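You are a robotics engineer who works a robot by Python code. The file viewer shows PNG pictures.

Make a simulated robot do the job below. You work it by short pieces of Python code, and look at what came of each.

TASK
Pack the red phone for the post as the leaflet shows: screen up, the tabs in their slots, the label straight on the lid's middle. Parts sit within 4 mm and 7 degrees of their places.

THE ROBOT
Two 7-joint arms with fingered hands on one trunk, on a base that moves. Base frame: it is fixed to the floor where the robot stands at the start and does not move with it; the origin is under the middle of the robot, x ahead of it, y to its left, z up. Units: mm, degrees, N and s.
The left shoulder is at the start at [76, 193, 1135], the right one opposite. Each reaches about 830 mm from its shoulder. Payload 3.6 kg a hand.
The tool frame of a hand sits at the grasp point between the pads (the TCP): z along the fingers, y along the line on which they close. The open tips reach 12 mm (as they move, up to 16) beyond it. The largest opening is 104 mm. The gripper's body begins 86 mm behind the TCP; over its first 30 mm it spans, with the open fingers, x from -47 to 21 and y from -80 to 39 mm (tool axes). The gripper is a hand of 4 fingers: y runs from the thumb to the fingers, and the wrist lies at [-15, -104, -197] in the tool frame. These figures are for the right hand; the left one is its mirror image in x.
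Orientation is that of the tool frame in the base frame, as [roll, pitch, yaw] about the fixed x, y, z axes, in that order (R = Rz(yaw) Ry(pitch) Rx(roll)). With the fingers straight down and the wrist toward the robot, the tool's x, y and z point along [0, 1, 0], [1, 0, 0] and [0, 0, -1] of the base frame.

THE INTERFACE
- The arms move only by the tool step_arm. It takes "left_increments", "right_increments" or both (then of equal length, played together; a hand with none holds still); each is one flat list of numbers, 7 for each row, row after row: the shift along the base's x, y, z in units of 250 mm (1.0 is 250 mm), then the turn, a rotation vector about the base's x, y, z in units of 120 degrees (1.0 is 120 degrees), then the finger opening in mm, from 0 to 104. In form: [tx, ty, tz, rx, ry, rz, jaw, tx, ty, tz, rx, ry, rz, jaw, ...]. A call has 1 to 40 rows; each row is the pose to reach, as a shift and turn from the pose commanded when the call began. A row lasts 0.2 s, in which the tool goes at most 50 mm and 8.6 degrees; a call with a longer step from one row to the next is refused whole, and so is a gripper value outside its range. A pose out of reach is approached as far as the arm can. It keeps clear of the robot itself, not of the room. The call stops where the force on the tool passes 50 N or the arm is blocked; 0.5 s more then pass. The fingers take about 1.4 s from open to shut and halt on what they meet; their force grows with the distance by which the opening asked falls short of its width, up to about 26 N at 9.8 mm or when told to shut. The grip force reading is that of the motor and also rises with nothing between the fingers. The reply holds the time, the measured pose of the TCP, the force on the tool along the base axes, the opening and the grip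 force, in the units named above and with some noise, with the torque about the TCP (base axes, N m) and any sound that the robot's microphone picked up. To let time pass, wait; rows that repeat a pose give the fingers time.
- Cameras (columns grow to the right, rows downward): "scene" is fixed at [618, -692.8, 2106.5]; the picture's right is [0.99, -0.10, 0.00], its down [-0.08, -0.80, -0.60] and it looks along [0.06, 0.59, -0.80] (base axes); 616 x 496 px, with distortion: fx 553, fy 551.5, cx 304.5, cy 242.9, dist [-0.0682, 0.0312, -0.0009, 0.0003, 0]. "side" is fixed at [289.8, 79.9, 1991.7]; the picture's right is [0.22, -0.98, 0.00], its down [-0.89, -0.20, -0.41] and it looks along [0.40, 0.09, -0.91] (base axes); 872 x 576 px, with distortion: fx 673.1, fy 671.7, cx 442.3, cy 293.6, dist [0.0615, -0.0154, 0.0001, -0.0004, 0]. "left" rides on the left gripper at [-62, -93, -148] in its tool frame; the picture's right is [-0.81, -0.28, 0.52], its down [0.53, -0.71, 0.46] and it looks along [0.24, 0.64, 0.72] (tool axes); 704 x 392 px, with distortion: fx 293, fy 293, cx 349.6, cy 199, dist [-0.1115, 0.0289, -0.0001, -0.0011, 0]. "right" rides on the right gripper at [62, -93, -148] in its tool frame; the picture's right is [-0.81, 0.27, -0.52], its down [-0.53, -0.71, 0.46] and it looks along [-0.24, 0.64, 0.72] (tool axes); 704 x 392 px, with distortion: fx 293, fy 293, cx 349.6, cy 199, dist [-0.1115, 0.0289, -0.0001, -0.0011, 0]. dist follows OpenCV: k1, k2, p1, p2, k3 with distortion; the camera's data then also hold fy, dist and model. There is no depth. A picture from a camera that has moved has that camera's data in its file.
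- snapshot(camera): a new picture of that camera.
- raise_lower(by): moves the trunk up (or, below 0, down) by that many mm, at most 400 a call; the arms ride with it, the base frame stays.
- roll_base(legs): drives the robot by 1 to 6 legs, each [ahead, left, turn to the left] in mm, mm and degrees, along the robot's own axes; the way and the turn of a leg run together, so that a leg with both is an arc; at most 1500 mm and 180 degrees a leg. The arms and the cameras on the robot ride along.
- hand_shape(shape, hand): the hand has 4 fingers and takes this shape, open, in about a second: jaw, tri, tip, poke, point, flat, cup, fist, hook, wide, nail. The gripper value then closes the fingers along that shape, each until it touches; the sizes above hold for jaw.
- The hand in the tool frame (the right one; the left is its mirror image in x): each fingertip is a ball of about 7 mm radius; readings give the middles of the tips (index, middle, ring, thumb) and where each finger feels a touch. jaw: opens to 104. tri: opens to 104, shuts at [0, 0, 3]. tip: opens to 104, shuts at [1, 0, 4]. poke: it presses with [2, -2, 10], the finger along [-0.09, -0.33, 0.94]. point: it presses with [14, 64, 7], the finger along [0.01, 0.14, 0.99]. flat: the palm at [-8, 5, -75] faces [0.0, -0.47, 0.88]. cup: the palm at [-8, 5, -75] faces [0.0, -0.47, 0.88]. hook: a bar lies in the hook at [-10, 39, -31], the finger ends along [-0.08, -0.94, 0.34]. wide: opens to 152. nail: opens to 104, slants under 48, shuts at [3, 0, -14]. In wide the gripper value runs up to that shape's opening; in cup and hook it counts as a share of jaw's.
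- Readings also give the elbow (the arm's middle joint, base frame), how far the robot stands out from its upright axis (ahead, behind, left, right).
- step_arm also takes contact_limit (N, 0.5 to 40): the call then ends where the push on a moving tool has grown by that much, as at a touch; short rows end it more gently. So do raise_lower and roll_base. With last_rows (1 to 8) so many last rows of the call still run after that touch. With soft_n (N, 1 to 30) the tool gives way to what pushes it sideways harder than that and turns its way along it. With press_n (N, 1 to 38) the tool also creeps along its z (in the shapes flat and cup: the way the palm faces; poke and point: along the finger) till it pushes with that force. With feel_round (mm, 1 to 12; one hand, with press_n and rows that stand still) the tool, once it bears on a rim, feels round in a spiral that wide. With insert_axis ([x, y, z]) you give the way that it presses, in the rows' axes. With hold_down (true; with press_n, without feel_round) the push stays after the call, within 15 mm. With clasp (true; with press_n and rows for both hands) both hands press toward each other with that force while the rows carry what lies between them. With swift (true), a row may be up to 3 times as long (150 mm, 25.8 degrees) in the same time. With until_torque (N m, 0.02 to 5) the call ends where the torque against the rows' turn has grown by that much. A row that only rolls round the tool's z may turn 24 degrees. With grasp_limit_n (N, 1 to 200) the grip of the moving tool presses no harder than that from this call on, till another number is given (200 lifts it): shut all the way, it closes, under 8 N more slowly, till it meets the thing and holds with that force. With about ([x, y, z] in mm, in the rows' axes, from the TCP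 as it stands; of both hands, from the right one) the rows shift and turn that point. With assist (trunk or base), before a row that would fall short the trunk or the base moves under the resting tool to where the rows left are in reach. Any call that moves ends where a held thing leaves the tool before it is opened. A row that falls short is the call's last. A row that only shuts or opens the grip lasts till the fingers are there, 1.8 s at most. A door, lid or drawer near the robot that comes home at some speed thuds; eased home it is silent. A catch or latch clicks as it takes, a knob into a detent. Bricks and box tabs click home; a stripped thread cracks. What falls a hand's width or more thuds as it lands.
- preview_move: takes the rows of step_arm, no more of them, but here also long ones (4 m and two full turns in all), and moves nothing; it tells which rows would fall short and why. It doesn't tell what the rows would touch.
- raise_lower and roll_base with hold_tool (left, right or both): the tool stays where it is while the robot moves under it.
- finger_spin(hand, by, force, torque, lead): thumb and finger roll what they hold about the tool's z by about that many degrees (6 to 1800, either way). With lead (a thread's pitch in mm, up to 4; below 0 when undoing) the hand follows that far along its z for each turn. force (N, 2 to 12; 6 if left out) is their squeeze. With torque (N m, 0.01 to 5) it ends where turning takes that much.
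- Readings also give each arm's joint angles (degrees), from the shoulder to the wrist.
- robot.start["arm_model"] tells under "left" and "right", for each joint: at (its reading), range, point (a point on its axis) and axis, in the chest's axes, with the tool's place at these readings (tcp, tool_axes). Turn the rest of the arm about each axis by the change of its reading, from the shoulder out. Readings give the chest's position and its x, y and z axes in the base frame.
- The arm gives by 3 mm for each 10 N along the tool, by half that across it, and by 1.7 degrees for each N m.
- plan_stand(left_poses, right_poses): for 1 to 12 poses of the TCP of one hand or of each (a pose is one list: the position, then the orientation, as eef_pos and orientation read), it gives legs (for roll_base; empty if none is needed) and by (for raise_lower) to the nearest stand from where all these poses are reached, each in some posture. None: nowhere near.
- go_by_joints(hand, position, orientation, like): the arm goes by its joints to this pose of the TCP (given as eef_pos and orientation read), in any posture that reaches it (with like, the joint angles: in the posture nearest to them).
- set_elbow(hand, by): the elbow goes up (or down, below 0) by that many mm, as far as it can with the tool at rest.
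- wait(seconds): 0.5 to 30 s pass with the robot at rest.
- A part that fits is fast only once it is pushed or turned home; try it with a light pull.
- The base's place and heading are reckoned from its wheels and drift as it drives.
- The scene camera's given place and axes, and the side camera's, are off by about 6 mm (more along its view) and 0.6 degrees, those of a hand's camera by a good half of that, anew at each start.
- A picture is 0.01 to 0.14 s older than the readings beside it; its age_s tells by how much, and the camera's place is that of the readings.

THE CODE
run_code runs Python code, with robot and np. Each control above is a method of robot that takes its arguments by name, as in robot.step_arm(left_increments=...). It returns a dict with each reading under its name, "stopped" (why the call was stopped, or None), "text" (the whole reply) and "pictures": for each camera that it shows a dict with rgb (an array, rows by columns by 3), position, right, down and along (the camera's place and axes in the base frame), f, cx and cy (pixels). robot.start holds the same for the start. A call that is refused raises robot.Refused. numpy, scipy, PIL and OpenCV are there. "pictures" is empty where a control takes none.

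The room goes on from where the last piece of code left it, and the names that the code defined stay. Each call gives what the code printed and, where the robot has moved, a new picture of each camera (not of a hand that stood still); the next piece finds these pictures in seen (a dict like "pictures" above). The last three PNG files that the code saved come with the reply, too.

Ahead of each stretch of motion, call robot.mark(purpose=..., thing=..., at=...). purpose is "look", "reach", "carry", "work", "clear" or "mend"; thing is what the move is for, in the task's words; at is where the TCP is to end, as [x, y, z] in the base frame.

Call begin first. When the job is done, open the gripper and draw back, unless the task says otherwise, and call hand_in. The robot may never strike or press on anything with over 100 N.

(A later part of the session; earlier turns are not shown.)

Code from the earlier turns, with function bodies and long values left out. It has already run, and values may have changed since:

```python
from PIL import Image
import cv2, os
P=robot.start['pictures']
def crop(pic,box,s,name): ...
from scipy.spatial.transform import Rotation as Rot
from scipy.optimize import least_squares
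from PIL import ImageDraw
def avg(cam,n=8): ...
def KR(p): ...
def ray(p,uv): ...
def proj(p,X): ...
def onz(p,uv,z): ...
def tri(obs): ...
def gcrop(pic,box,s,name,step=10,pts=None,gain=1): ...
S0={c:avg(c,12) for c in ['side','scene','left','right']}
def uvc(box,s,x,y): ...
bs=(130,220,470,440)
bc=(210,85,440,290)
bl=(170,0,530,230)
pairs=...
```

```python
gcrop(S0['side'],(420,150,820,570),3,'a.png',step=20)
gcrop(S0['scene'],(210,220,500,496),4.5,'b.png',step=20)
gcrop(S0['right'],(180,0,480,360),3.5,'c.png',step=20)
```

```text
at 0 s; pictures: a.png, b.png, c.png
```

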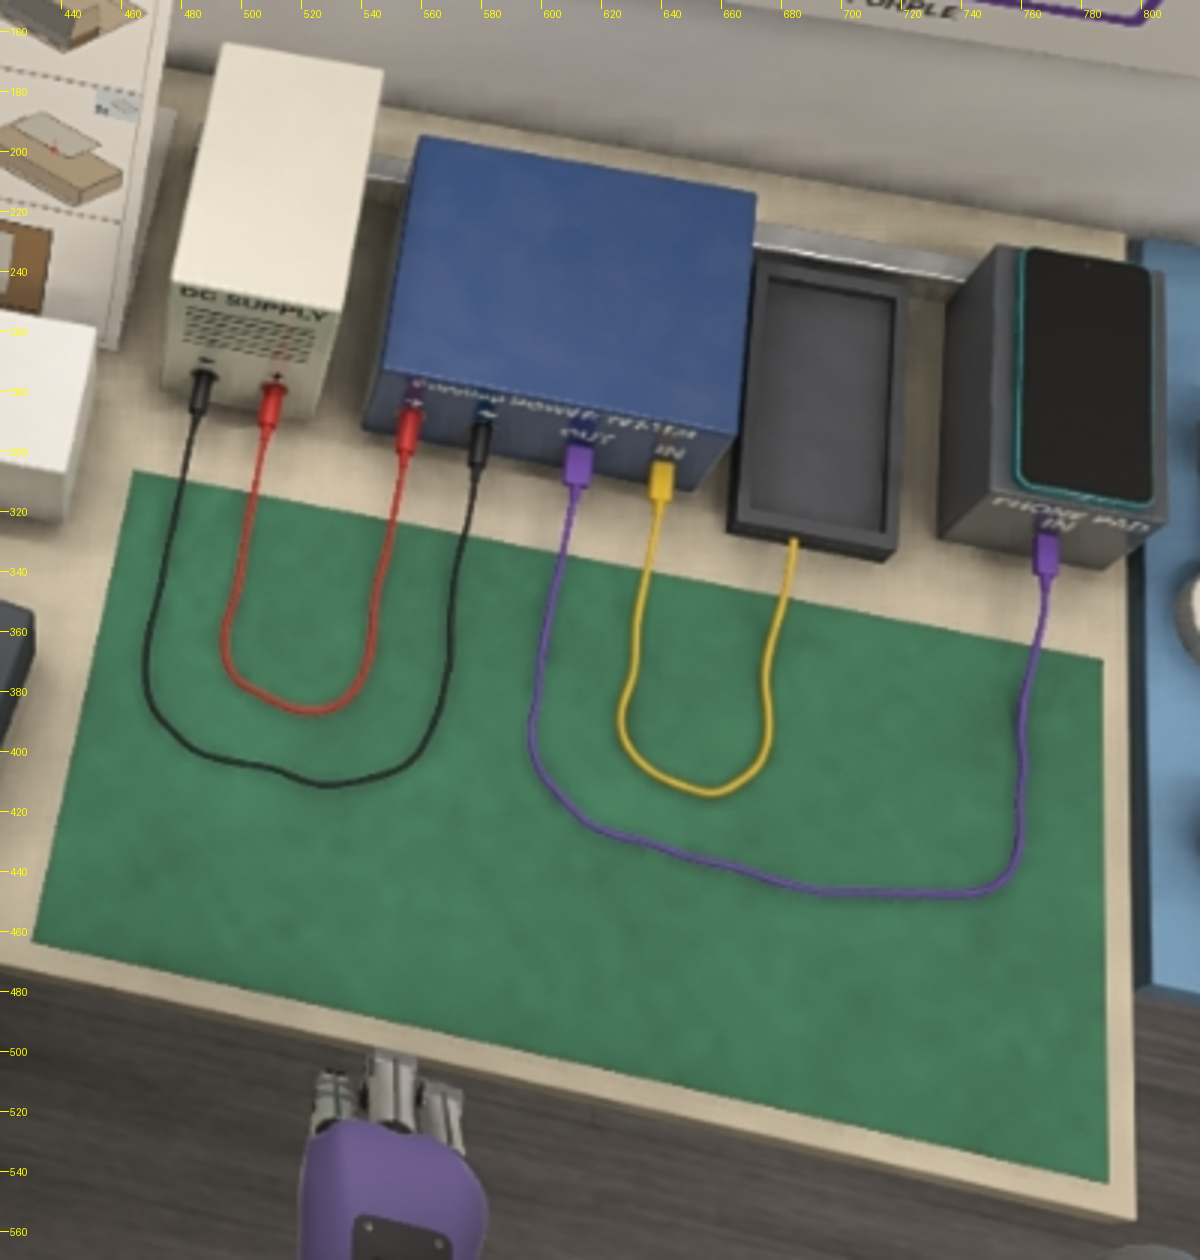

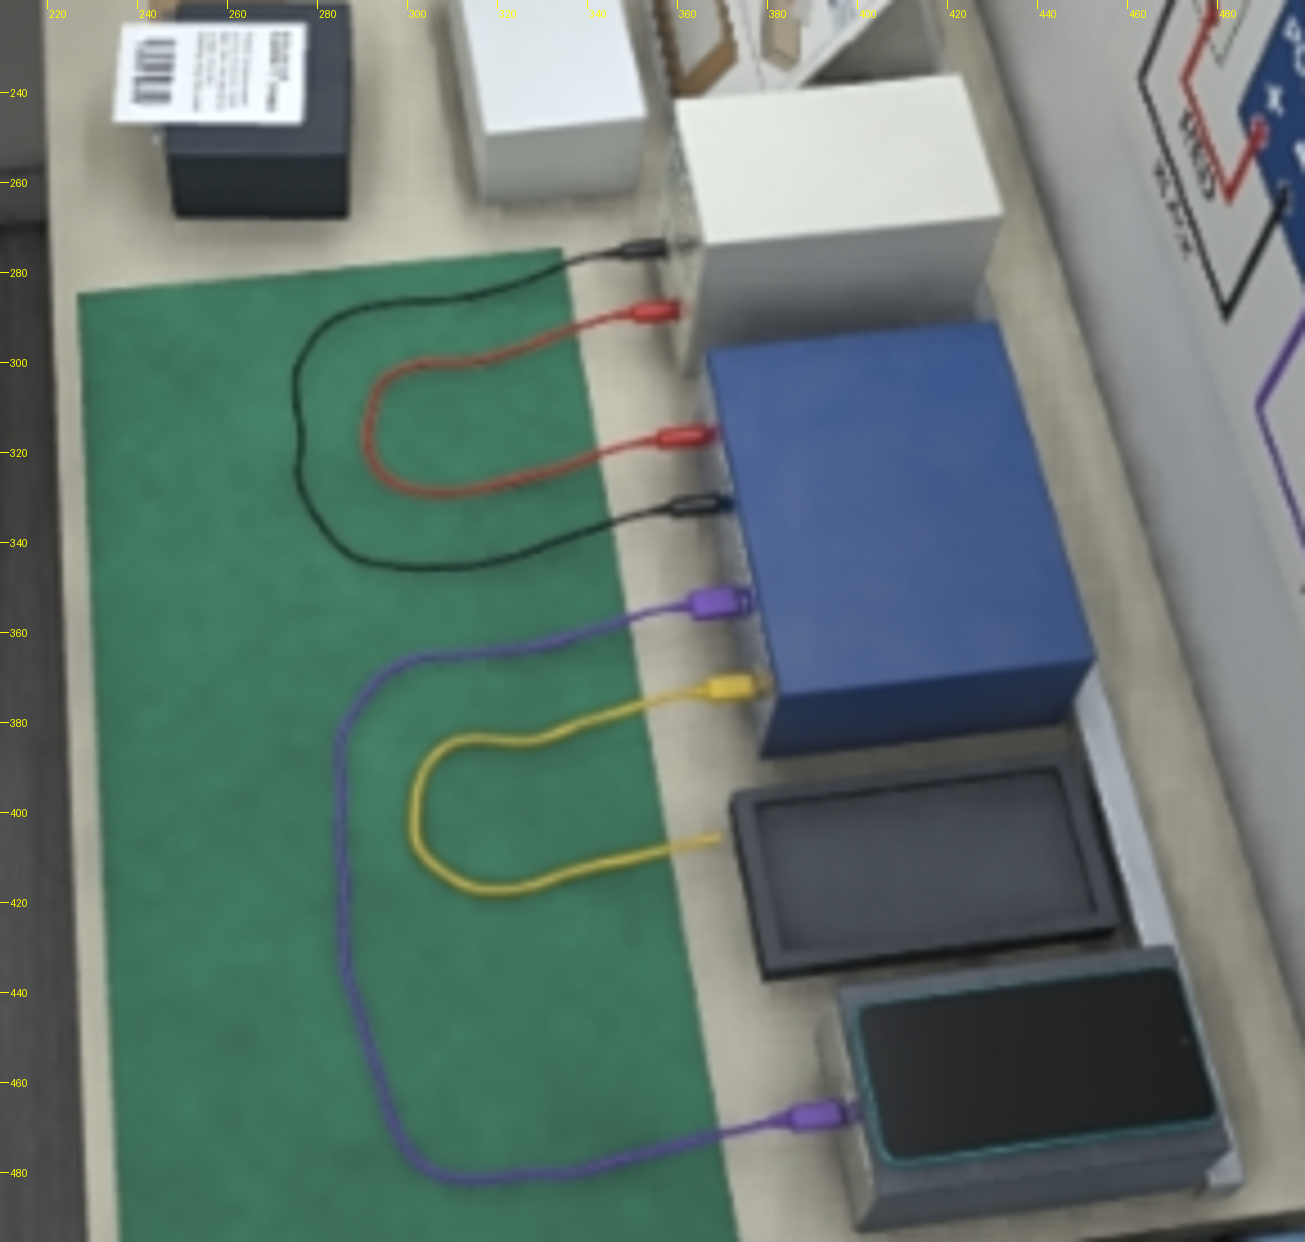

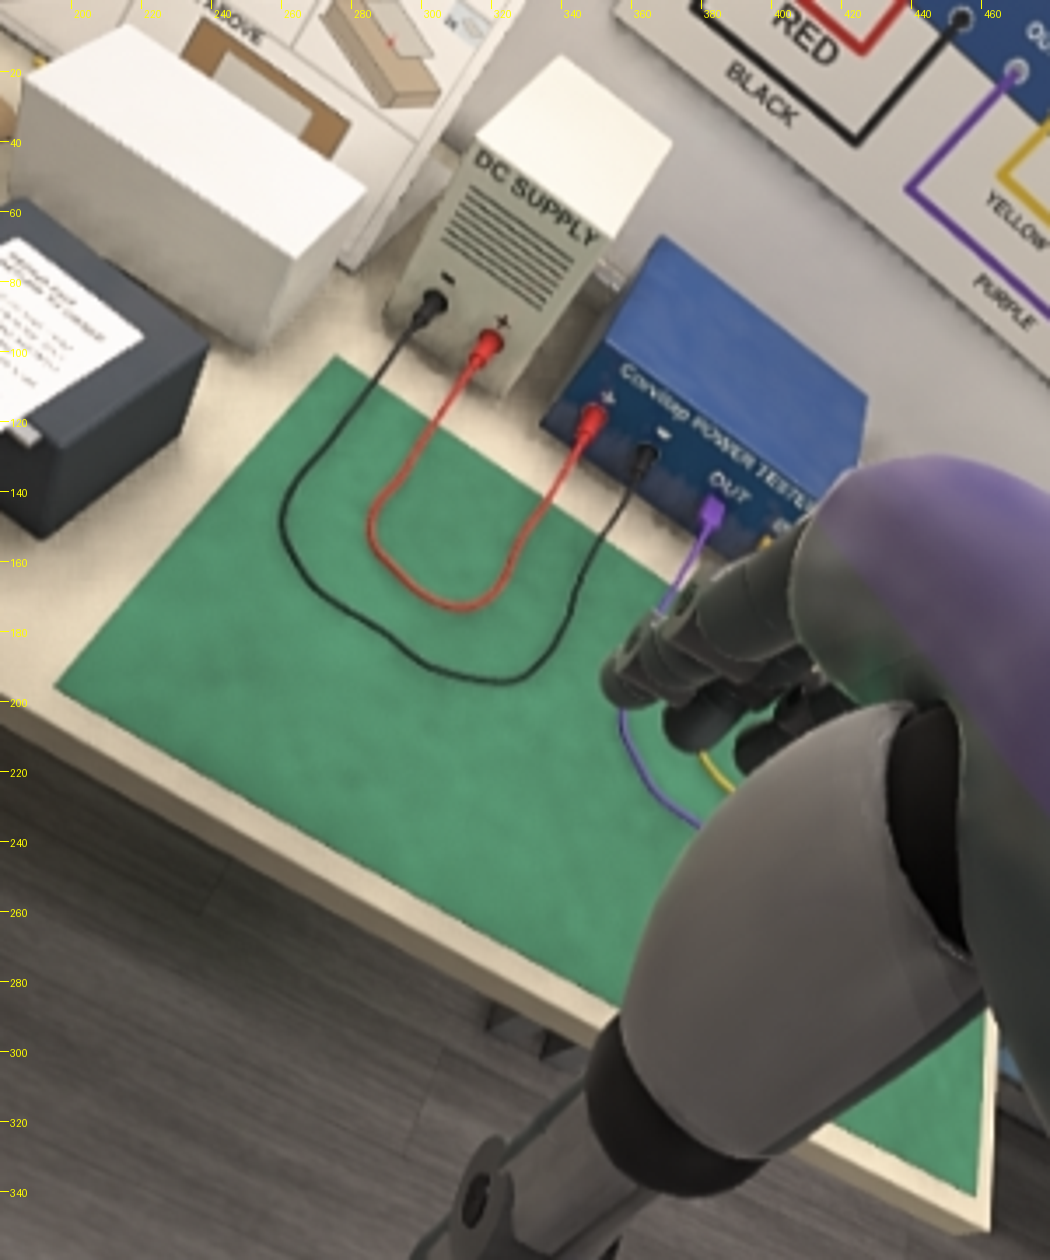

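```python
gcrop(S0['left'],(320,0,704,300),3.5,'a.png',step=20)
gcrop(S0['scene'],(130,110,370,300),5.5,'b.png',step=20)
gcrop(S0['left'],(200,140,460,392),5,'c.png',step=20)
```

```text
at 0 s; pictures: a.png, b.png, c.png
```

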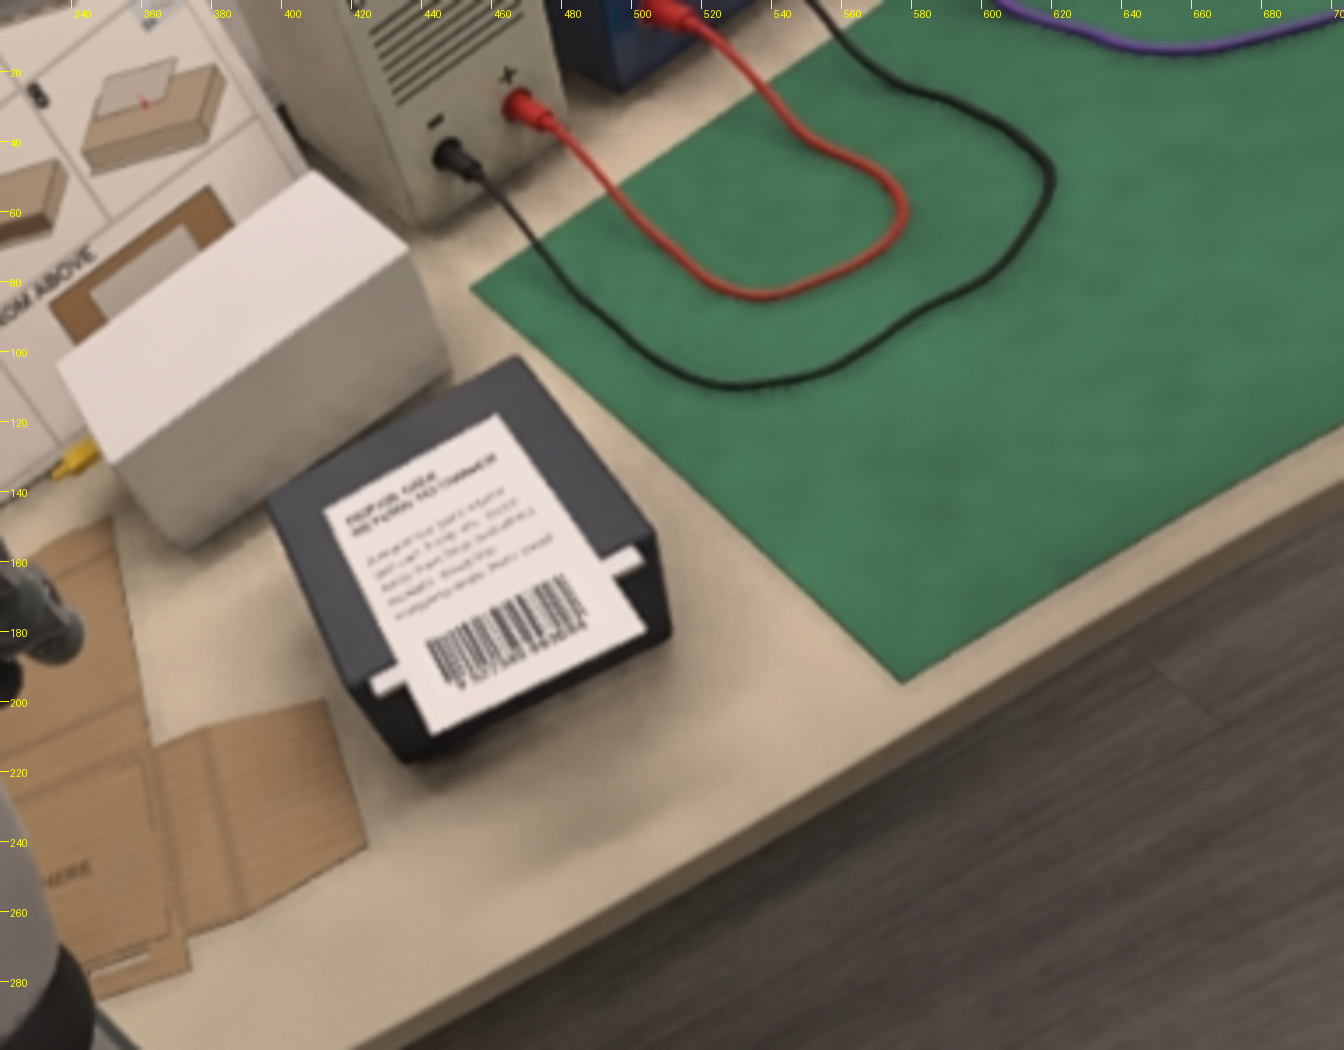

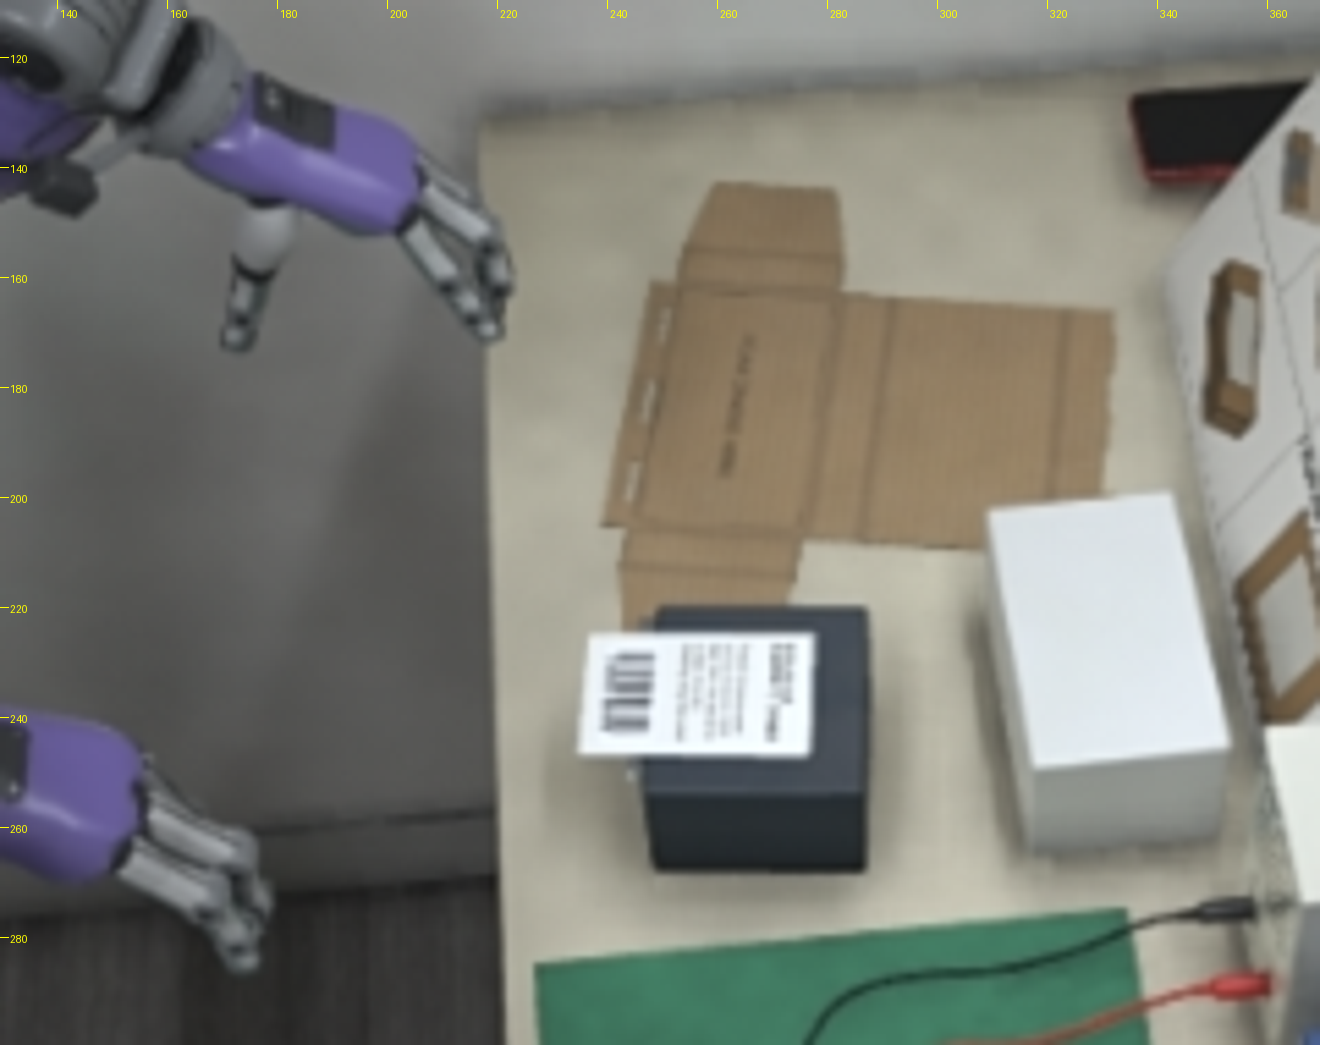

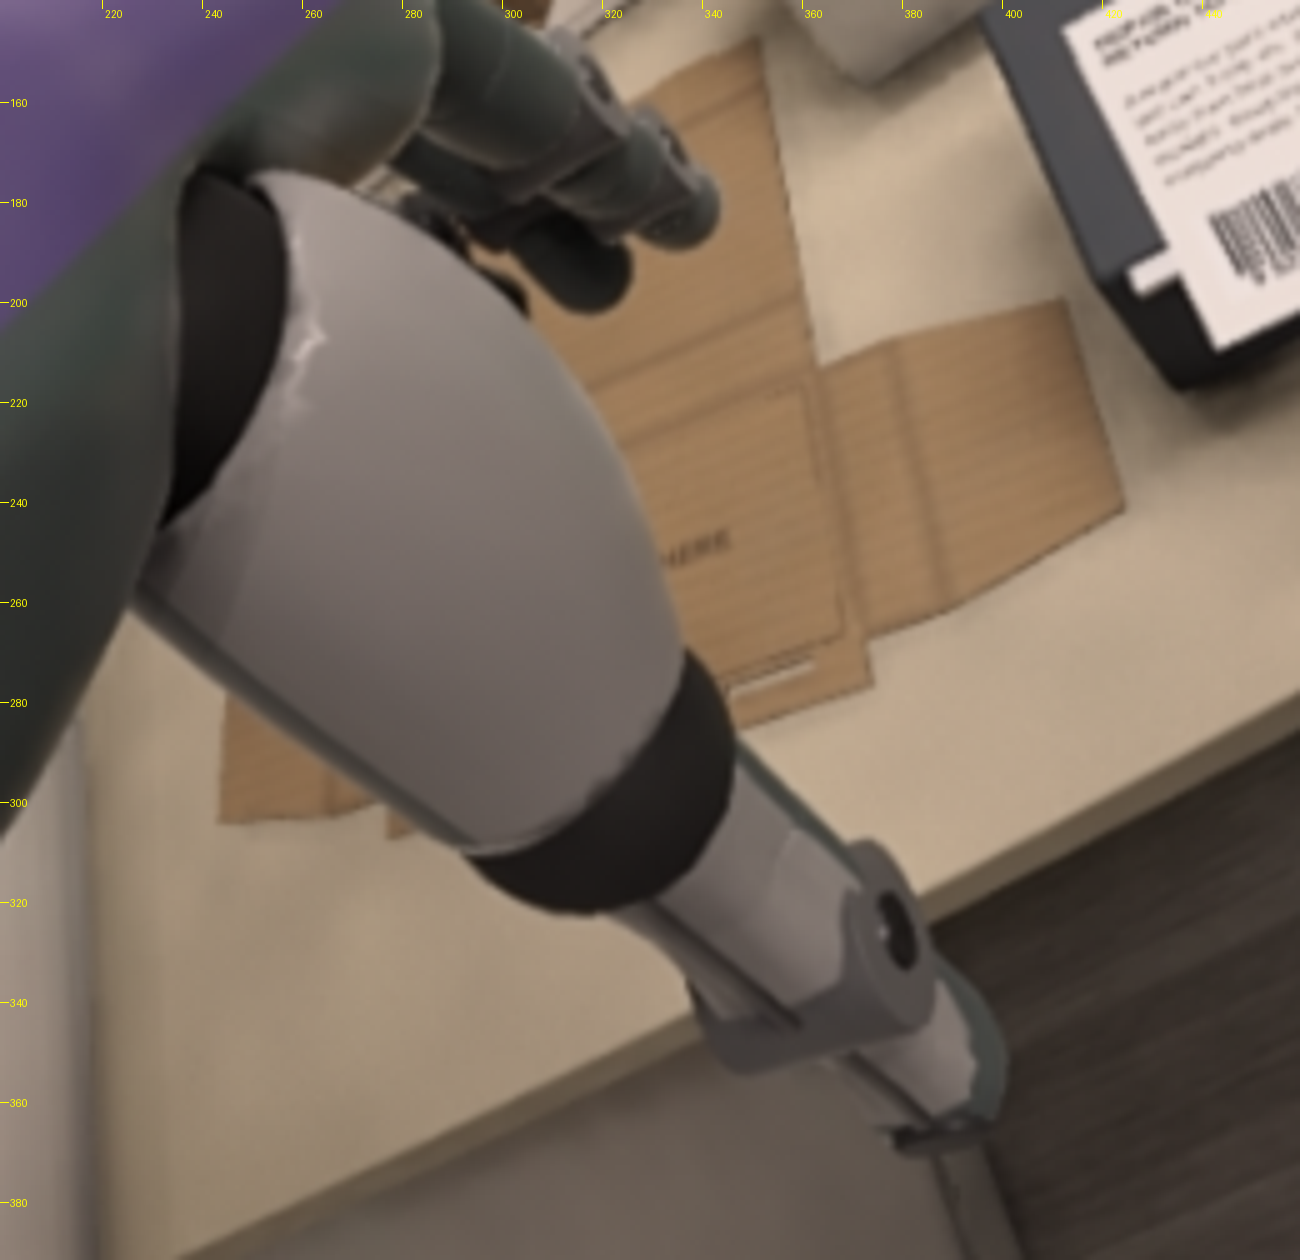

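```python
for c in S0: S0[c]['cam']=c
OBS={}
def add(name,pic,uv): OBS.setdefault(name,[]).append((pic,np.array(uv,float)))
for k,o in pairs.items():
    for c,uv in o: add(k,S0[c],uv)
def addc(cam,box,s,d,pics=None):
    for k,(x,y) in d.items(): add(k,(pics or S0)[cam],uvc(box,s,x,y))
addc('right',(0,0,300,200),4.5,{'white_nl':(841,101),'white_fl':(975,30),'white_fr':(1281,243),'white_nr':(1189,332),'lab_nl':(573,437),'lab_fl':(833,305),'lab_fr':(996,433),'lab_nr':(765,586),'inR':(545,263),'box_nr':(232,357),'flapR_n':(497,493),'mat_fl':(1242,457),'mat_nl':(880,882),'inRn':(277,343)})
addc('side',(140,230,360,420),6,{'flapR_n':(1138,1081),'flapR_f':(1252,859),'inL':(467,483),'inLn':(291,757),'box_fr':(1256,277)})
addc('side',(420,150,820,570),3,{'mat_fl':(133,470),'mat_nl':(32,941),'mat_nr':(1109,1184),'tab_nr':(1137,1219),'dc_fl':(224,43),'dc_fr':(383,70),'dc_nl':(171,280),'dc_nr':(338,311),'bl_fl':(421,135),'bl_fr':(756,193),'bl_nl':(385,371),'bl_nr':(738,433),'bl_nlb':(363,428),'bl_nrb':(693,490),'yend':(794,538)})
addc('scene',(210,220,500,496),4.5,{'mat_fl':(562,248),'mat_nl':(77,294),'dc_fl':(960,75),'dc_fr':(1002,212),'dc_nl':(675,100),'dc_nr':(706,244),'bl_fl':(996,321),'bl_fr':(1094,657),'bl_nl':(707,351),'bl_nr':(778,695),'bl_nrb':(761,758),'yend':(721,837)})
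addc('right',(180,0,480,360),3.5,{'mat_nr':(977,1197),'tab_nr':(991,1231),'dc_fl':(561,55),'dc_fr':(672,144),'dc_nl':(476,135),'dc_nr':(611,237),'bl_fl':(662,235),'bl_fr':(868,399),'bl_nl':(606,341),'bl_nlb':(540,425)})
addc('left',(320,0,704,300),3.5,{'mat_fl':(470,287),'mat_nl':(903,684),'bl_nlb':(620,93)})
addc('left',(200,140,460,392),5,{'flapR_f':(1063,297),'flapR_n':(1126,509),'box_nr':(874,685),'inRn':(866,639),'flapL_n':(219,823),'box_nl':(387,839),'box_fr':(759,37)})
addc('scene',(130,110,370,300),5.5,{'box_nr':(602,526),'inL':(843,293),'inLn':(677,284),'inRn':(627,528)})
# cradle and pad
addc('side',(620,200,830,370),6,{'cr_nl':(274,737),'cr_nr':(594,796),'cr_fr':(616,272),'cr_fl':(315,222),'pk_fl':(335,254),'pk_fr':(593,299),'pk_nr':(571,768),'pad_nl':(779,679),'pad_fl':(794,188),'pad_nr':(1136,742),'pad_fr':(1129,243),'cr_nrb':(568,827)})
addc('scene',(340,360,510,496),7,{'cr_nl':(231,255),'cr_nr':(281,527),'cr_fr':(831,460),'cr_fl':(769,188),'pk_fl':(738,213),'pk_fr':(797,436),'pk_nr':(305,499),'pad_nl':(391,557),'pad_fl':(916,489),'pad_nr':(455,876),'pad_fr':(1004,803),'cr_nrb':(277,548)})
CAL={c:np.zeros(6) for c in S0}
def cal(p,x=None):
    x=CAL[p['cam']] if x is None else x
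    K,R=KR(p); q=dict(p)
    q['position']=np.array(p['position'])+R.T@x[:3]
    R2=Rot.from_rotvec(np.radians(x[3:])).as_matrix()@R
    q['right'],q['down'],q['along']=R2
    return q
def Rof(o): return Rot.from_euler('xyz',o,degrees=True).as_matrix()
FIX={} # name: (xyz, sigma)
st=robot.start
def tipw(r,h,i): return np.array(r[h+'_eef_pos'])+Rof(r[h+'_orientation'])@np.array(r[h+'_fingertips'][i])
TABLE=['box_fl','box_nl','box_nr','box_fr','flapL_n','flapL_f','flapR_n','flapR_f','inR','inL','inRn','inLn','mat_fl','mat_nl','mat_nr']
def BA(verbose=True):
    global PT,ZT
    names=[k for k in OBS if len(OBS[k])>1 or k in FIX]
    cams=list(CAL)
    X0=[FIX[k][0] if k in FIX else tri([(cal(p),uv) for p,uv in OBS[k]])[0] for k in names]
    x0=np.r_[np.concatenate([CAL[c] for c in cams]),np.ravel(X0),825]
    groups={}
    for i,k in enumerate(names):
        for p,uv in OBS[k]:
            g=groups.setdefault(id(p),[p,[],[]]); g[1].append(i); g[2].append(uv)
    def res(x):
        C={c:x[6*i:6*i+6] for i,c in enumerate(cams)}; X=x[24:-1].reshape(-1,3); r=[]
        for p,ii,uv in groups.values():
            r.append(((proj(cal(p,C[p['cam']]),X[ii])-np.array(uv))/p.get('sig',0.4)).ravel())
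        for c in cams:
            s=np.array([3.5,3.5,6,.35,.35,.35]) if c in('side','scene') else np.array([2,2,3,.2,.2,.2])
            r.append(C[c]/s)
        for i,k in enumerate(names):
            if k in TABLE: r.append([(X[i,2]-x[-1])/1.0])
            if k in FIX: r.append((X[i]-FIX[k][0])/FIX[k][1])
        return np.concatenate(r)
    s=least_squares(res,x0,loss='soft_l1',f_scale=2)
    for i,c in enumerate(cams): CAL[c]=s.x[6*i:6*i+6]
    PT=dict(zip(names,s.x[24:-1].reshape(-1,3))); ZT=s.x[-1]
    print({c:CAL[c] for c in cams},'ZT',ZT)
    if verbose:
      for k in names: print(k,PT[k].round(1),[ (p['cam'][:2],*np.round(proj(cal(p),PT[k])-uv,1).tolist()) for p,uv in OBS[k]])
BA()
for h in ['left','right']:
    for i in range(4): print(h,i,tipw(st,h,i),[ (c,proj(cal(S0[c]),tipw(st,h,i))) for c in ['scene','side',h]])
```

```text
{'side': array([ 0.76,  1.12, -1.75, -0.35, -0.15,  0.15]), 'scene': array([-0.56, -1.78,  0.53, -0.01, -0.16, -0.07]), 'left': array([ 1.86,  4.53,  3.03,  0.39, -0.4 , -0.09]), 'right': array([ 3.52, -3.29, -0.85, -0.13,  0.02, -0.14])} ZT 823.2640431928963
white_nl [743.6 345.8 903.3] [('si', 0.3, 0.3), ('sc', -0.0, 0.0), ('le', -0.9, 0.1), ('ri', 0.2, 0.1)]
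white_fl [840.5 347.3 906.1] [('si', 0.7, 0.1), ('sc', -0.1, -0.3), ('le', -0.3, 0.4), ('ri', 0.1, -0.1)]
white_fr [845.6 181.9 903.7] [('si', -0.1, -0.0), ('sc', 0.3, -0.3), ('le', 0.4, -0.0), ('ri', -0.1, -0.0)]
white_nr [748.9 179.2 902.9] [('si', -0.4, 0.2), ('sc', 0.5, -0.1), ('le', 0.2, -0.1), ('ri', 0.1, 0.0)]
lab_nl [533.5 290.2 896.5] [('si', -0.4, 0.2), ('sc', -0.0, 0.2), ('le', -0.1, -0.2), ('ri', 0.1, 0.1)]
lab_fl [647.5 277.5 898.3] [('si', -0.0, 0.1), ('sc', -0.1, 0.1), ('le', -0.0, 0.3), ('ri', 0.4, -0.3)]
lab_fr [639.  201.5 897.3] [('si', 0.1, -0.1), ('sc', -0.4, -0.0), ('le', -0.2, 0.2), ('ri', 0.3, 0.0)]
lab_nr [525.4 214.5 896.3] [('si', -0.1, 0.0), ('sc', -0.1, 0.2), ('le', 0.0, 0.1), ('ri', 0.1, -0.2)]
box_fl [843.9 562.3 823.4] [('si', -0.0, 0.0), ('sc', 0.1, 0.1)]
box_nl [573.9 615.3 823.7] [('si', -0.3, -0.1), ('sc', 0.1, 0.1), ('le', 0.3, -0.0)]
flapL_n [617.  697.3 823.3] [('si', -0.1, 0.4), ('sc', 0.5, -0.0), ('le', -0.1, -0.1)]
flapL_f [690.1 683.1 823.5] [('si', -0.1, 0.1), ('sc', 0.2, 0.2)]
inR [649.1 404.4 823.8] [('si', 0.3, -0.1), ('sc', 0.4, 0.2), ('le', -0.1, -0.0), ('ri', -0.5, 0.2)]
box_nr [537.3 427.1 822.9] [('ri', 0.0, -0.1), ('le', 0.0, -0.0), ('sc', -0.2, 0.1)]
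flapR_n [546.5 336.  822.8] [('ri', -0.5, -0.0), ('si', 0.1, -0.1), ('le', 0.1, -0.3)]
mat_fl [793.  144.2 823.5] [('ri', -0.1, -0.0), ('si', 0.3, -0.0), ('sc', 0.1, -0.2), ('le', 0.0, 0.2)]
mat_nl [493.9 141.7 822.8] [('ri', -0.2, 0.0), ('si', -0.2, 0.1), ('sc', 0.1, 0.0), ('le', 0.0, -0.3)]
inRn [551.5 424.3 823.2] [('ri', 0.1, -0.1), ('le', -0.0, 0.1), ('sc', -0.1, -0.0)]
flapR_f [619.4 321.9 823.7] [('si', 0.2, -0.3), ('le', 0.1, 0.3)]
inL [685.3 594.3 823.1] [('si', 0.0, -0.2), ('sc', -0.3, 0.0)]
inLn [588.4 613.5 823. ] [('si', 0.1, -0.1), ('sc', -0.2, -0.2)]
box_fr [807.5 374.6 823.1] [('si', -0.1, 0.0), ('le', 0.0, -0.1)]
mat_nr [ 498.7 -449.4  823.1] [('si', -0.1, -0.1), ('ri', 0.1, 0.2)]
tab_nr [ 484.2 -464.2  821.8] [('si', 0.0, 0.1), ('ri', -0.0, -0.2)]
dc_fl [1016.5  139.7  974.9] [('si', 0.1, -0.0), ('sc', -0.0, -0.2), ('ri', -0.1, 0.2)]
dc_fr [1017.8   42.8  974.2] [('si', -0.0, 0.2), ('sc', 0.2, 0.1), ('ri', 0.0, -0.2)]
dc_nl [849.7 139.1 974.2] [('si', 0.1, -0.2), ('sc', -0.2, 0.0), ('ri', -0.1, 0.1)]
dc_nr [851.2  42.  972.9] [('si', 0.2, -0.1), ('sc', -0.0, -0.4), ('ri', -0.1, 0.3)]
bl_fl [1017.7    9.8  914.2] [('si', 0.0, 0.2), ('sc', 0.2, -0.2), ('ri', 0.0, 0.1)]
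bl_fr [1019.2 -197.2  914.6] [('si', -0.0, 0.3), ('sc', 0.2, 0.1), ('ri', 0.0, -0.4)]
bl_nl [850.1   6.8 914.3] [('si', -0.2, -0.4), ('sc', -0.4, 0.3), ('ri', 0.1, 0.1)]
bl_nr [ 852.2 -199.8  916.8] [('si', 0.0, 0.2), ('sc', 0.2, -0.1)]
bl_nlb [852.4   8.6 826.8] [('si', -0.3, -0.3), ('ri', 0.0, 0.1), ('le', 0.4, 0.0)]
bl_nrb [ 853.2 -198.6  828.9] [('si', 0.0, 0.0), ('sc', 0.0, -0.0)]
yend [ 818.6 -251.6  862.6] [('si', 0.0, 0.0), ('sc', 0.0, -0.0)]
cr_nl [ 832.4 -222.6  844.4] [('si', 0.0, 0.1), ('sc', 0.1, -0.1)]
cr_nr [ 832.4 -316.5  847.1] [('si', 0.1, 0.3), ('sc', 0.3, -0.2)]
cr_fr [1017.5 -314.8  844.8] [('si', 0.1, 0.3), ('sc', 0.3, -0.2)]
cr_fl [1019.1 -220.4  842.6] [('si', -0.1, -0.7), ('sc', -0.7, 0.5)]
pk_fl [1007.2 -227.6  843.3] [('si', -0.1, -0.3), ('sc', -0.3, 0.2)]
pk_fr [1006.  -307.2  847. ] [('si', -0.1, -0.3), ('sc', -0.3, 0.3)]
pk_nr [ 840.6 -309.1  847.6] [('si', -0.0, -0.1), ('sc', -0.1, 0.1)]
pad_nl [ 854.4 -346.6  903.5] [('si', 0.0, 0.1), ('sc', 0.1, -0.1)]
pad_fl [1022.  -345.1  903.8] [('si', -0.0, -0.1), ('sc', -0.1, 0.1)]
pad_nr [ 853.9 -442.9  908. ] [('si', 0.0, 0.2), ('sc', 0.2, -0.1)]
pad_fr [1021.6 -441.6  906.5] [('si', -0.0, -0.0), ('sc', -0.0, 0.0)]
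cr_nrb [ 832.3 -317.1  824. ] [('si', -0.0, -0.2), ('sc', -0.2, 0.2)]
left 0 [ 505.1   344.29 1064.81] [('scene', array([218.95, 169.88])), ('side', array([289.73, 392.3 ])), ('left', array([334.99, 179.37]))]
left 1 [ 506.6   360.79 1064.08] [('scene', array([219.48, 165.55])), ('side', array([278.96, 389.03])), ('left', array([317.61, 190.49]))]
left 2 [ 507.4   378.1  1067.25] [('scene', array([219.55, 160.05])), ('side', array([266.89, 385.33])), ('left', array([297.27, 200.02]))]
left 3 [ 389.1  350.1 1065.9] [('scene', array([174.48, 171.49])), ('side', array([258.04, 473.61])), ('left', array([382.63, 341.3 ]))]
right 0 [ 413.3   -7.9 1124.8] [('scene', array([174.98, 271.2 ])), ('side', array([530.69, 509.77])), ('right', array([360.3 , 190.21]))]
right 1 [ 414.2  -24.6 1123.2] [('scene', array([175.3 , 278.05])), ('side', array([544.11, 512.35])), ('right', array([376.81, 202.07]))]
right 2 [ 413.6  -41.4 1127.6] [('scene', array([174.38, 283.58])), ('side', array([558.21, 515.64])), ('right', array([396.98, 211.54]))]
right 3 [ 296.9  -13.8 1125.5] [('scene', array([120.15, 277.96])), ('side', array([519.84, 615.06])), ('right', array([313.07, 352.95]))]
at 0 s; pictures: none, as the robot has not moved
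```

```python
def ortho(p,c,yaw,z,ur,vr,s=4,name=None,grid=10,gain=1,lines=None,stretch=False):
    # frame: u ahead (up in the picture), v left (left in the picture)
    p=cal(p); a=np.radians(yaw); U=np.array([np.cos(a),np.sin(a)]);V=np.array([-np.sin(a),np.cos(a)])
    us=np.arange(ur[1],ur[0],-1/s); vs=np.arange(vr[1],vr[0],-1/s)
    uu,vv=np.meshgrid(us,vs,indexing='ij')
    X=np.stack([c[0]+uu*U[0]+vv*V[0],c[1]+uu*U[1]+vv*V[1],np.full_like(uu,z)],-1)
    K,R=KR(p); q=(X-p['position'])@R.T; x=q[...,0]/q[...,2];y=q[...,1]/q[...,2]
    k1,k2,p1,p2,k3=p['dist']; r2=x*x+y*y; f=1+k1*r2+k2*r2*r2
    mx=(x*f+2*p1*x*y+p2*(r2+2*x*x))*K[0,0]+K[0,2]; my=(y*f+p1*(r2+2*y*y)+2*p2*x*y)*K[1,1]+K[1,2]
    mx[q[...,2]<0]=-1
    im=cv2.remap(p['rgb'],mx.astype(np.float32),my.astype(np.float32),cv2.INTER_CUBIC)
    if gain!=1: im=np.clip(255*(im/255.)**(1/gain),0,255).astype(np.uint8)
    if stretch:
        lo,hi=np.percentile(im,[2,98]); im=np.clip((im-lo)*255/(hi-lo),0,255).astype(np.uint8)
    raw=im.copy()
    im=Image.fromarray(im); d=ImageDraw.Draw(im)
    if grid:
      for u in range(int(np.ceil(ur[0]/grid))*grid,int(ur[1]),grid):
        y=(ur[1]-u)*s; d.line([(0,y),(8,y)],fill='yellow'); d.text((10,y-5),str(u),fill='yellow')
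      for v in range(int(np.ceil(vr[0]/grid))*grid,int(vr[1]),grid):
        x=(vr[1]-v)*s; d.line([(x,0),(x,8)],fill='yellow'); d.text((x-8,10),str(v),fill='yellow')
    for L in (lines or []):
        d.line([((vr[1]-v)*s,(ur[1]-u)*s) for u,v in L],fill='cyan')
    if name: im.save(name)
    return raw,us,vs
def rect(u0,u1,v0,v1): return [(u0,v0),(u1,v0),(u1,v1),(u0,v1),(u0,v0)]
BC=(PT['inR']+PT['inL']+PT['inRn']+PT['inLn'])/4
d=(PT['box_fl']-PT['box_nl'])+(PT['box_fr']-PT['box_nr']); BY=np.degrees(np.arctan2(d[1],d[0])); print(BC,BY)
_=ortho(S0['side'],BC,BY,ZT,(-90,240),(-200,200),3.3,'a.png',grid=20)
_=ortho(S0['side'],(0,0),0,832,(800,1110),(560,830),4,'b.png',grid=20,gain=1.5)
_=ortho(S0['side'],(0,0),0,845,(800,1060),(-370,-170),5,'c.png',grid=10,gain=1.5)
```

```text
[618.59 509.11 823.28] -11.056806915493386
at 0 s; pictures: a.png, b.png, c.png
```

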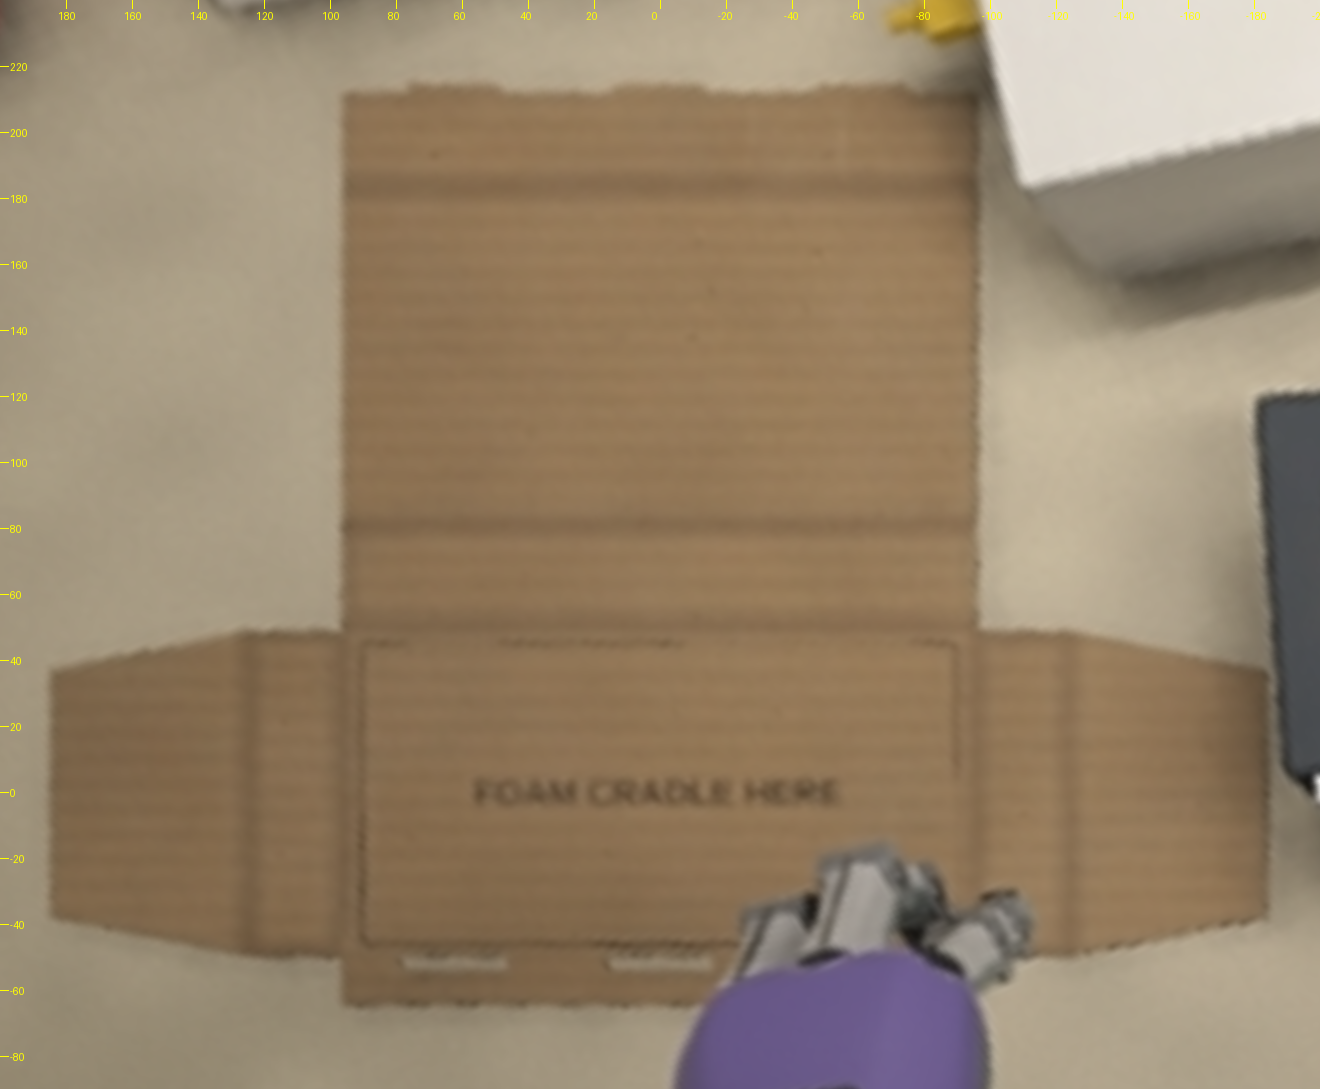

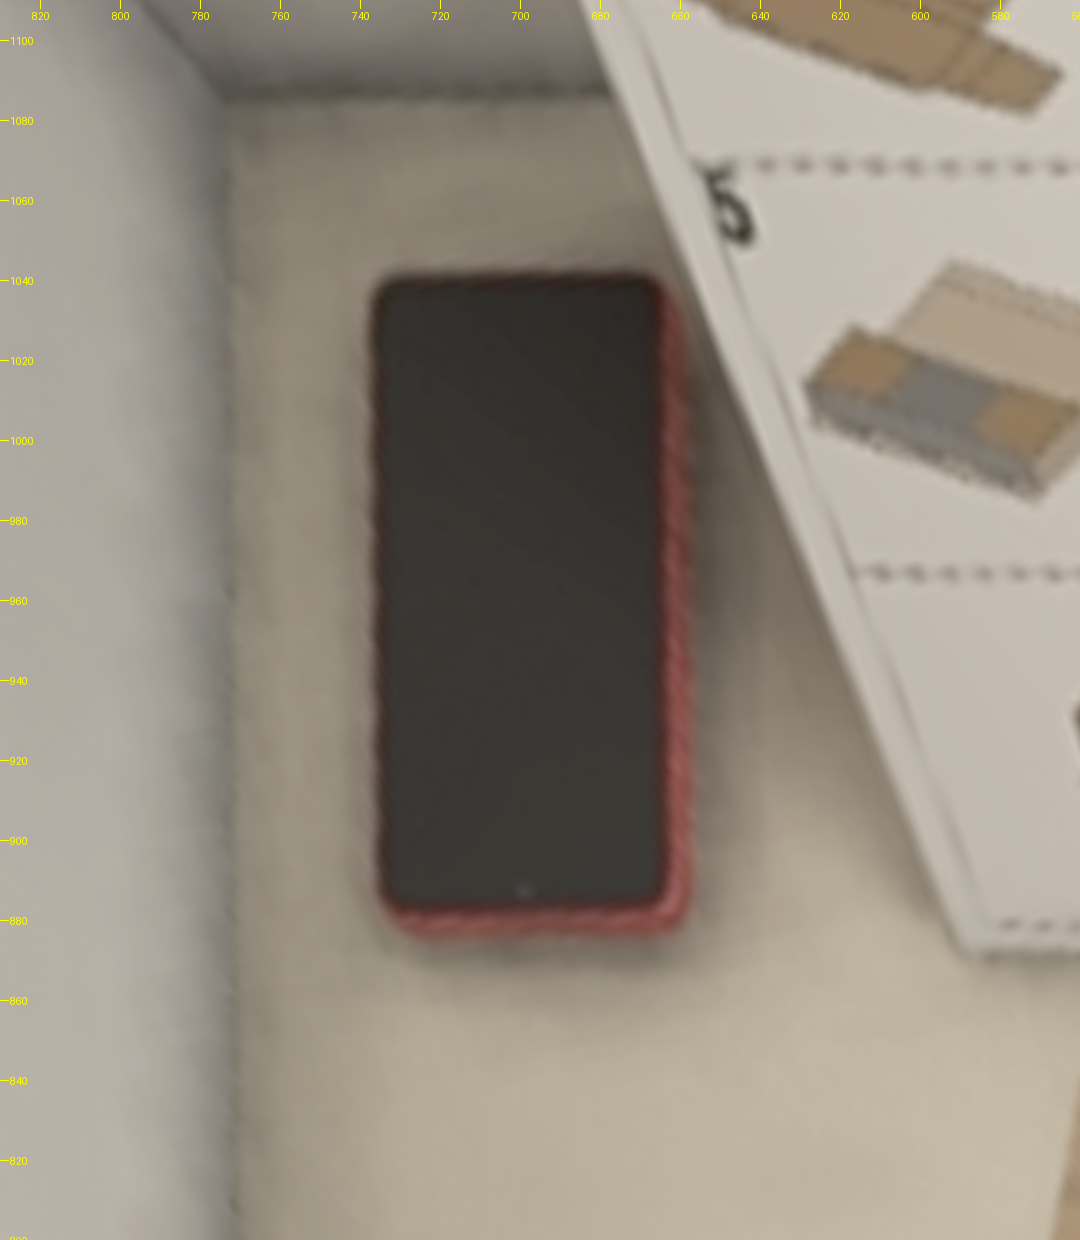

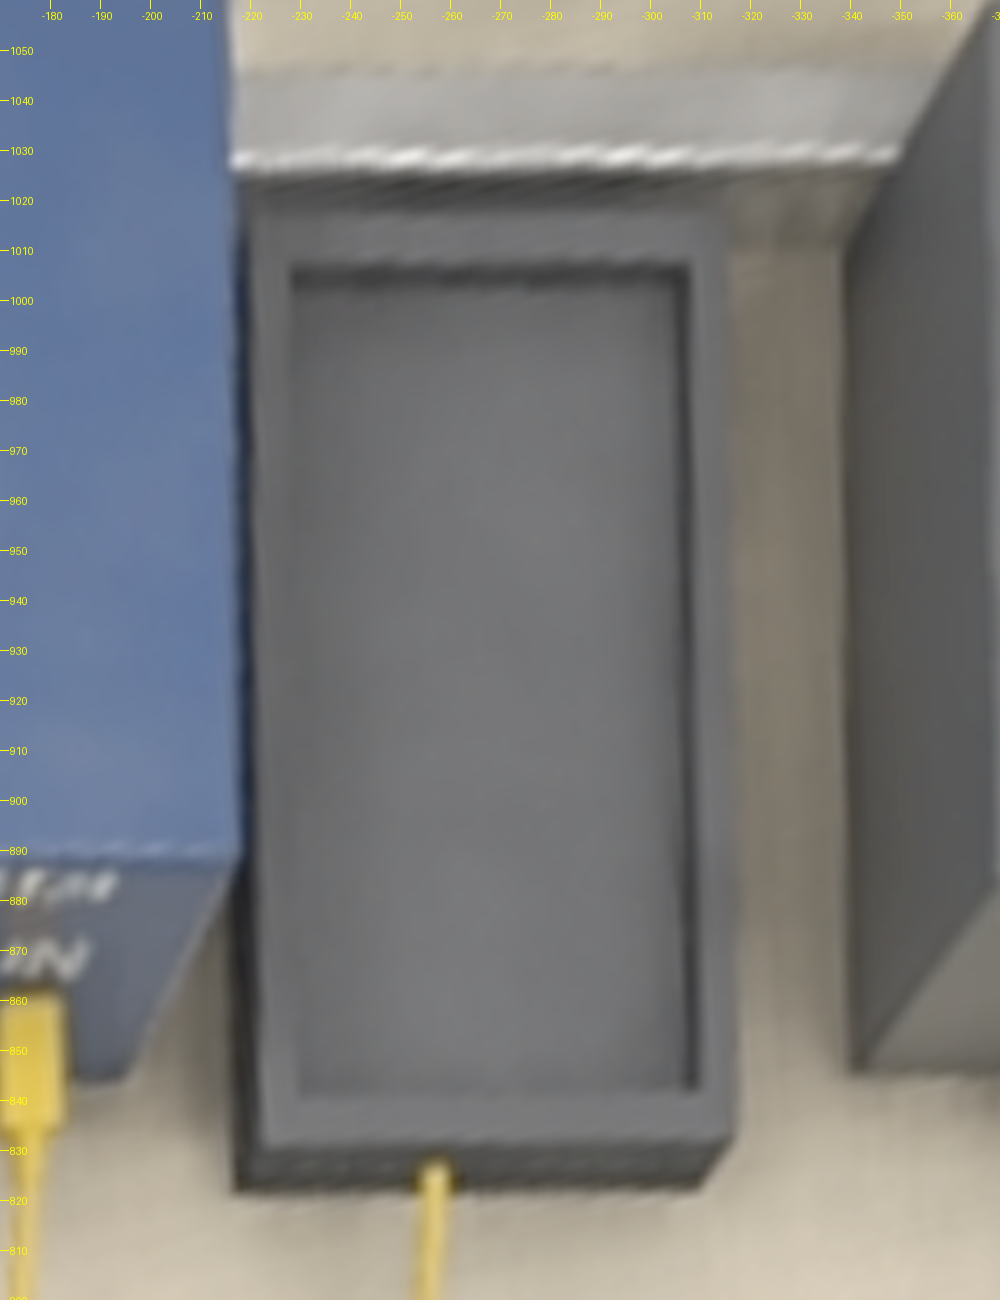

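```python
sd,sc=cal(S0['side']),cal(S0['scene'])
ba=(235,65,495,275)
print('TL',tri([(sd,uvc(ba,5,40,38)),(sc,uvc(bc,6,1119,40))]))
print('TR',tri([(sd,uvc(ba,5,1238,266)),(sc,uvc(bc,6,1326,684))]))
print('BL',onz(sd,uvc(ba,5,84,800),ZT),onz(sc,uvc(bc,6,790,455),ZT),'BR',onz(sd,uvc(ba,5,1122,1008),ZT))
print('table',onz(sd,(78,399),ZT),onz(sc,(217,131),ZT),onz(sd,(200,122),ZT))
print('wheel',onz(sc,(140,470),50),onz(sc,(145,415),50))
AM=robot.start['arm_model']
def fk(h,q):
    m=AM[h]; T=np.eye(4); pts=[]
    for i in range(7):
        a=np.array(m['axis'][i]);a=a/np.linalg.norm(a);p=np.array(m['point'][i])
        pts.append(T[:3,:3]@p+T[:3,3])
        R=Rot.from_rotvec(a*np.radians(q[i]-m['at'][i])).as_matrix()
        A=np.eye(4);A[:3,:3]=R;A[:3,3]=p-R@p; T=T@A
    return T[:3,:3]@np.array(m['tcp'])+T[:3,3],T[:3,:3]@np.array(m['tool_axes']).T,np.array(pts)
def chest(r): return np.array(r['chest position']),np.array(r['chest axes']).T
def fkw(h,q,ch):
    p,R,pts=fk(h,q); c,C=ch
    return C@p+c,C@R,pts@C.T+c
for h in['left','right']:
    p,R,pts=fkw(h,st[h+'_joint angles'],chest(st)); print(p,R.round(2),pts)
gcrop(S0['scene'],(0,80,240,496),3,'a.png',step=20,gain=1.4)
gcrop(S0['side'],(0,0,330,576),2.2,'b.png',step=40,gain=1.2)
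```

```text
TL (array([1025.6,  589.7, 1087.2]), [array([0. , 0.1]), array([ 0.1, -0.1])])
TR (array([1023.6,  170.2, 1086.1]), [array([-0., -0.]), array([-0.,  0.])])
BL [874.74 593.76 823.26] [877.08 585.32 823.26] BR [874.26 171.38 823.26]
table [472.6  768.19 823.26] [474.59 771.46 823.26] [1090.38  781.01  823.26]
wheel [  87.28 -117.89   50.  ] [94.25 85.83 50.  ]
[ 448.35  351.12 1067.88] [[-0.  1. -0.]
 [ 1.  0. -0.]
 [-0. -0. -1.]] [[  77.03  125.   1135.14]
 [  77.03  193.   1135.14]
 [ 101.2   278.41 1105.31]
 [ 179.66  478.01 1054.92]
 [ 244.58  457.76 1123.62]
 [ 344.04  366.17 1265.26]
 [ 377.18  366.08 1221.29]]
[ 355.99  -12.72 1127.59] [[ 0.  1.  0.]
 [ 1. -0.  0.]
 [ 0.  0. -1.]] [[  77.03 -124.2  1135.14]
 [  77.03 -192.2  1135.14]
 [ 158.4  -228.03 1164.43]
 [ 353.28 -287.5  1248.28]
 [ 336.09 -199.47 1284.32]
 [ 251.54  -27.49 1324.75]
 [ 284.63  -27.56 1280.86]]
at 0 s; pictures: a.png, b.png
```

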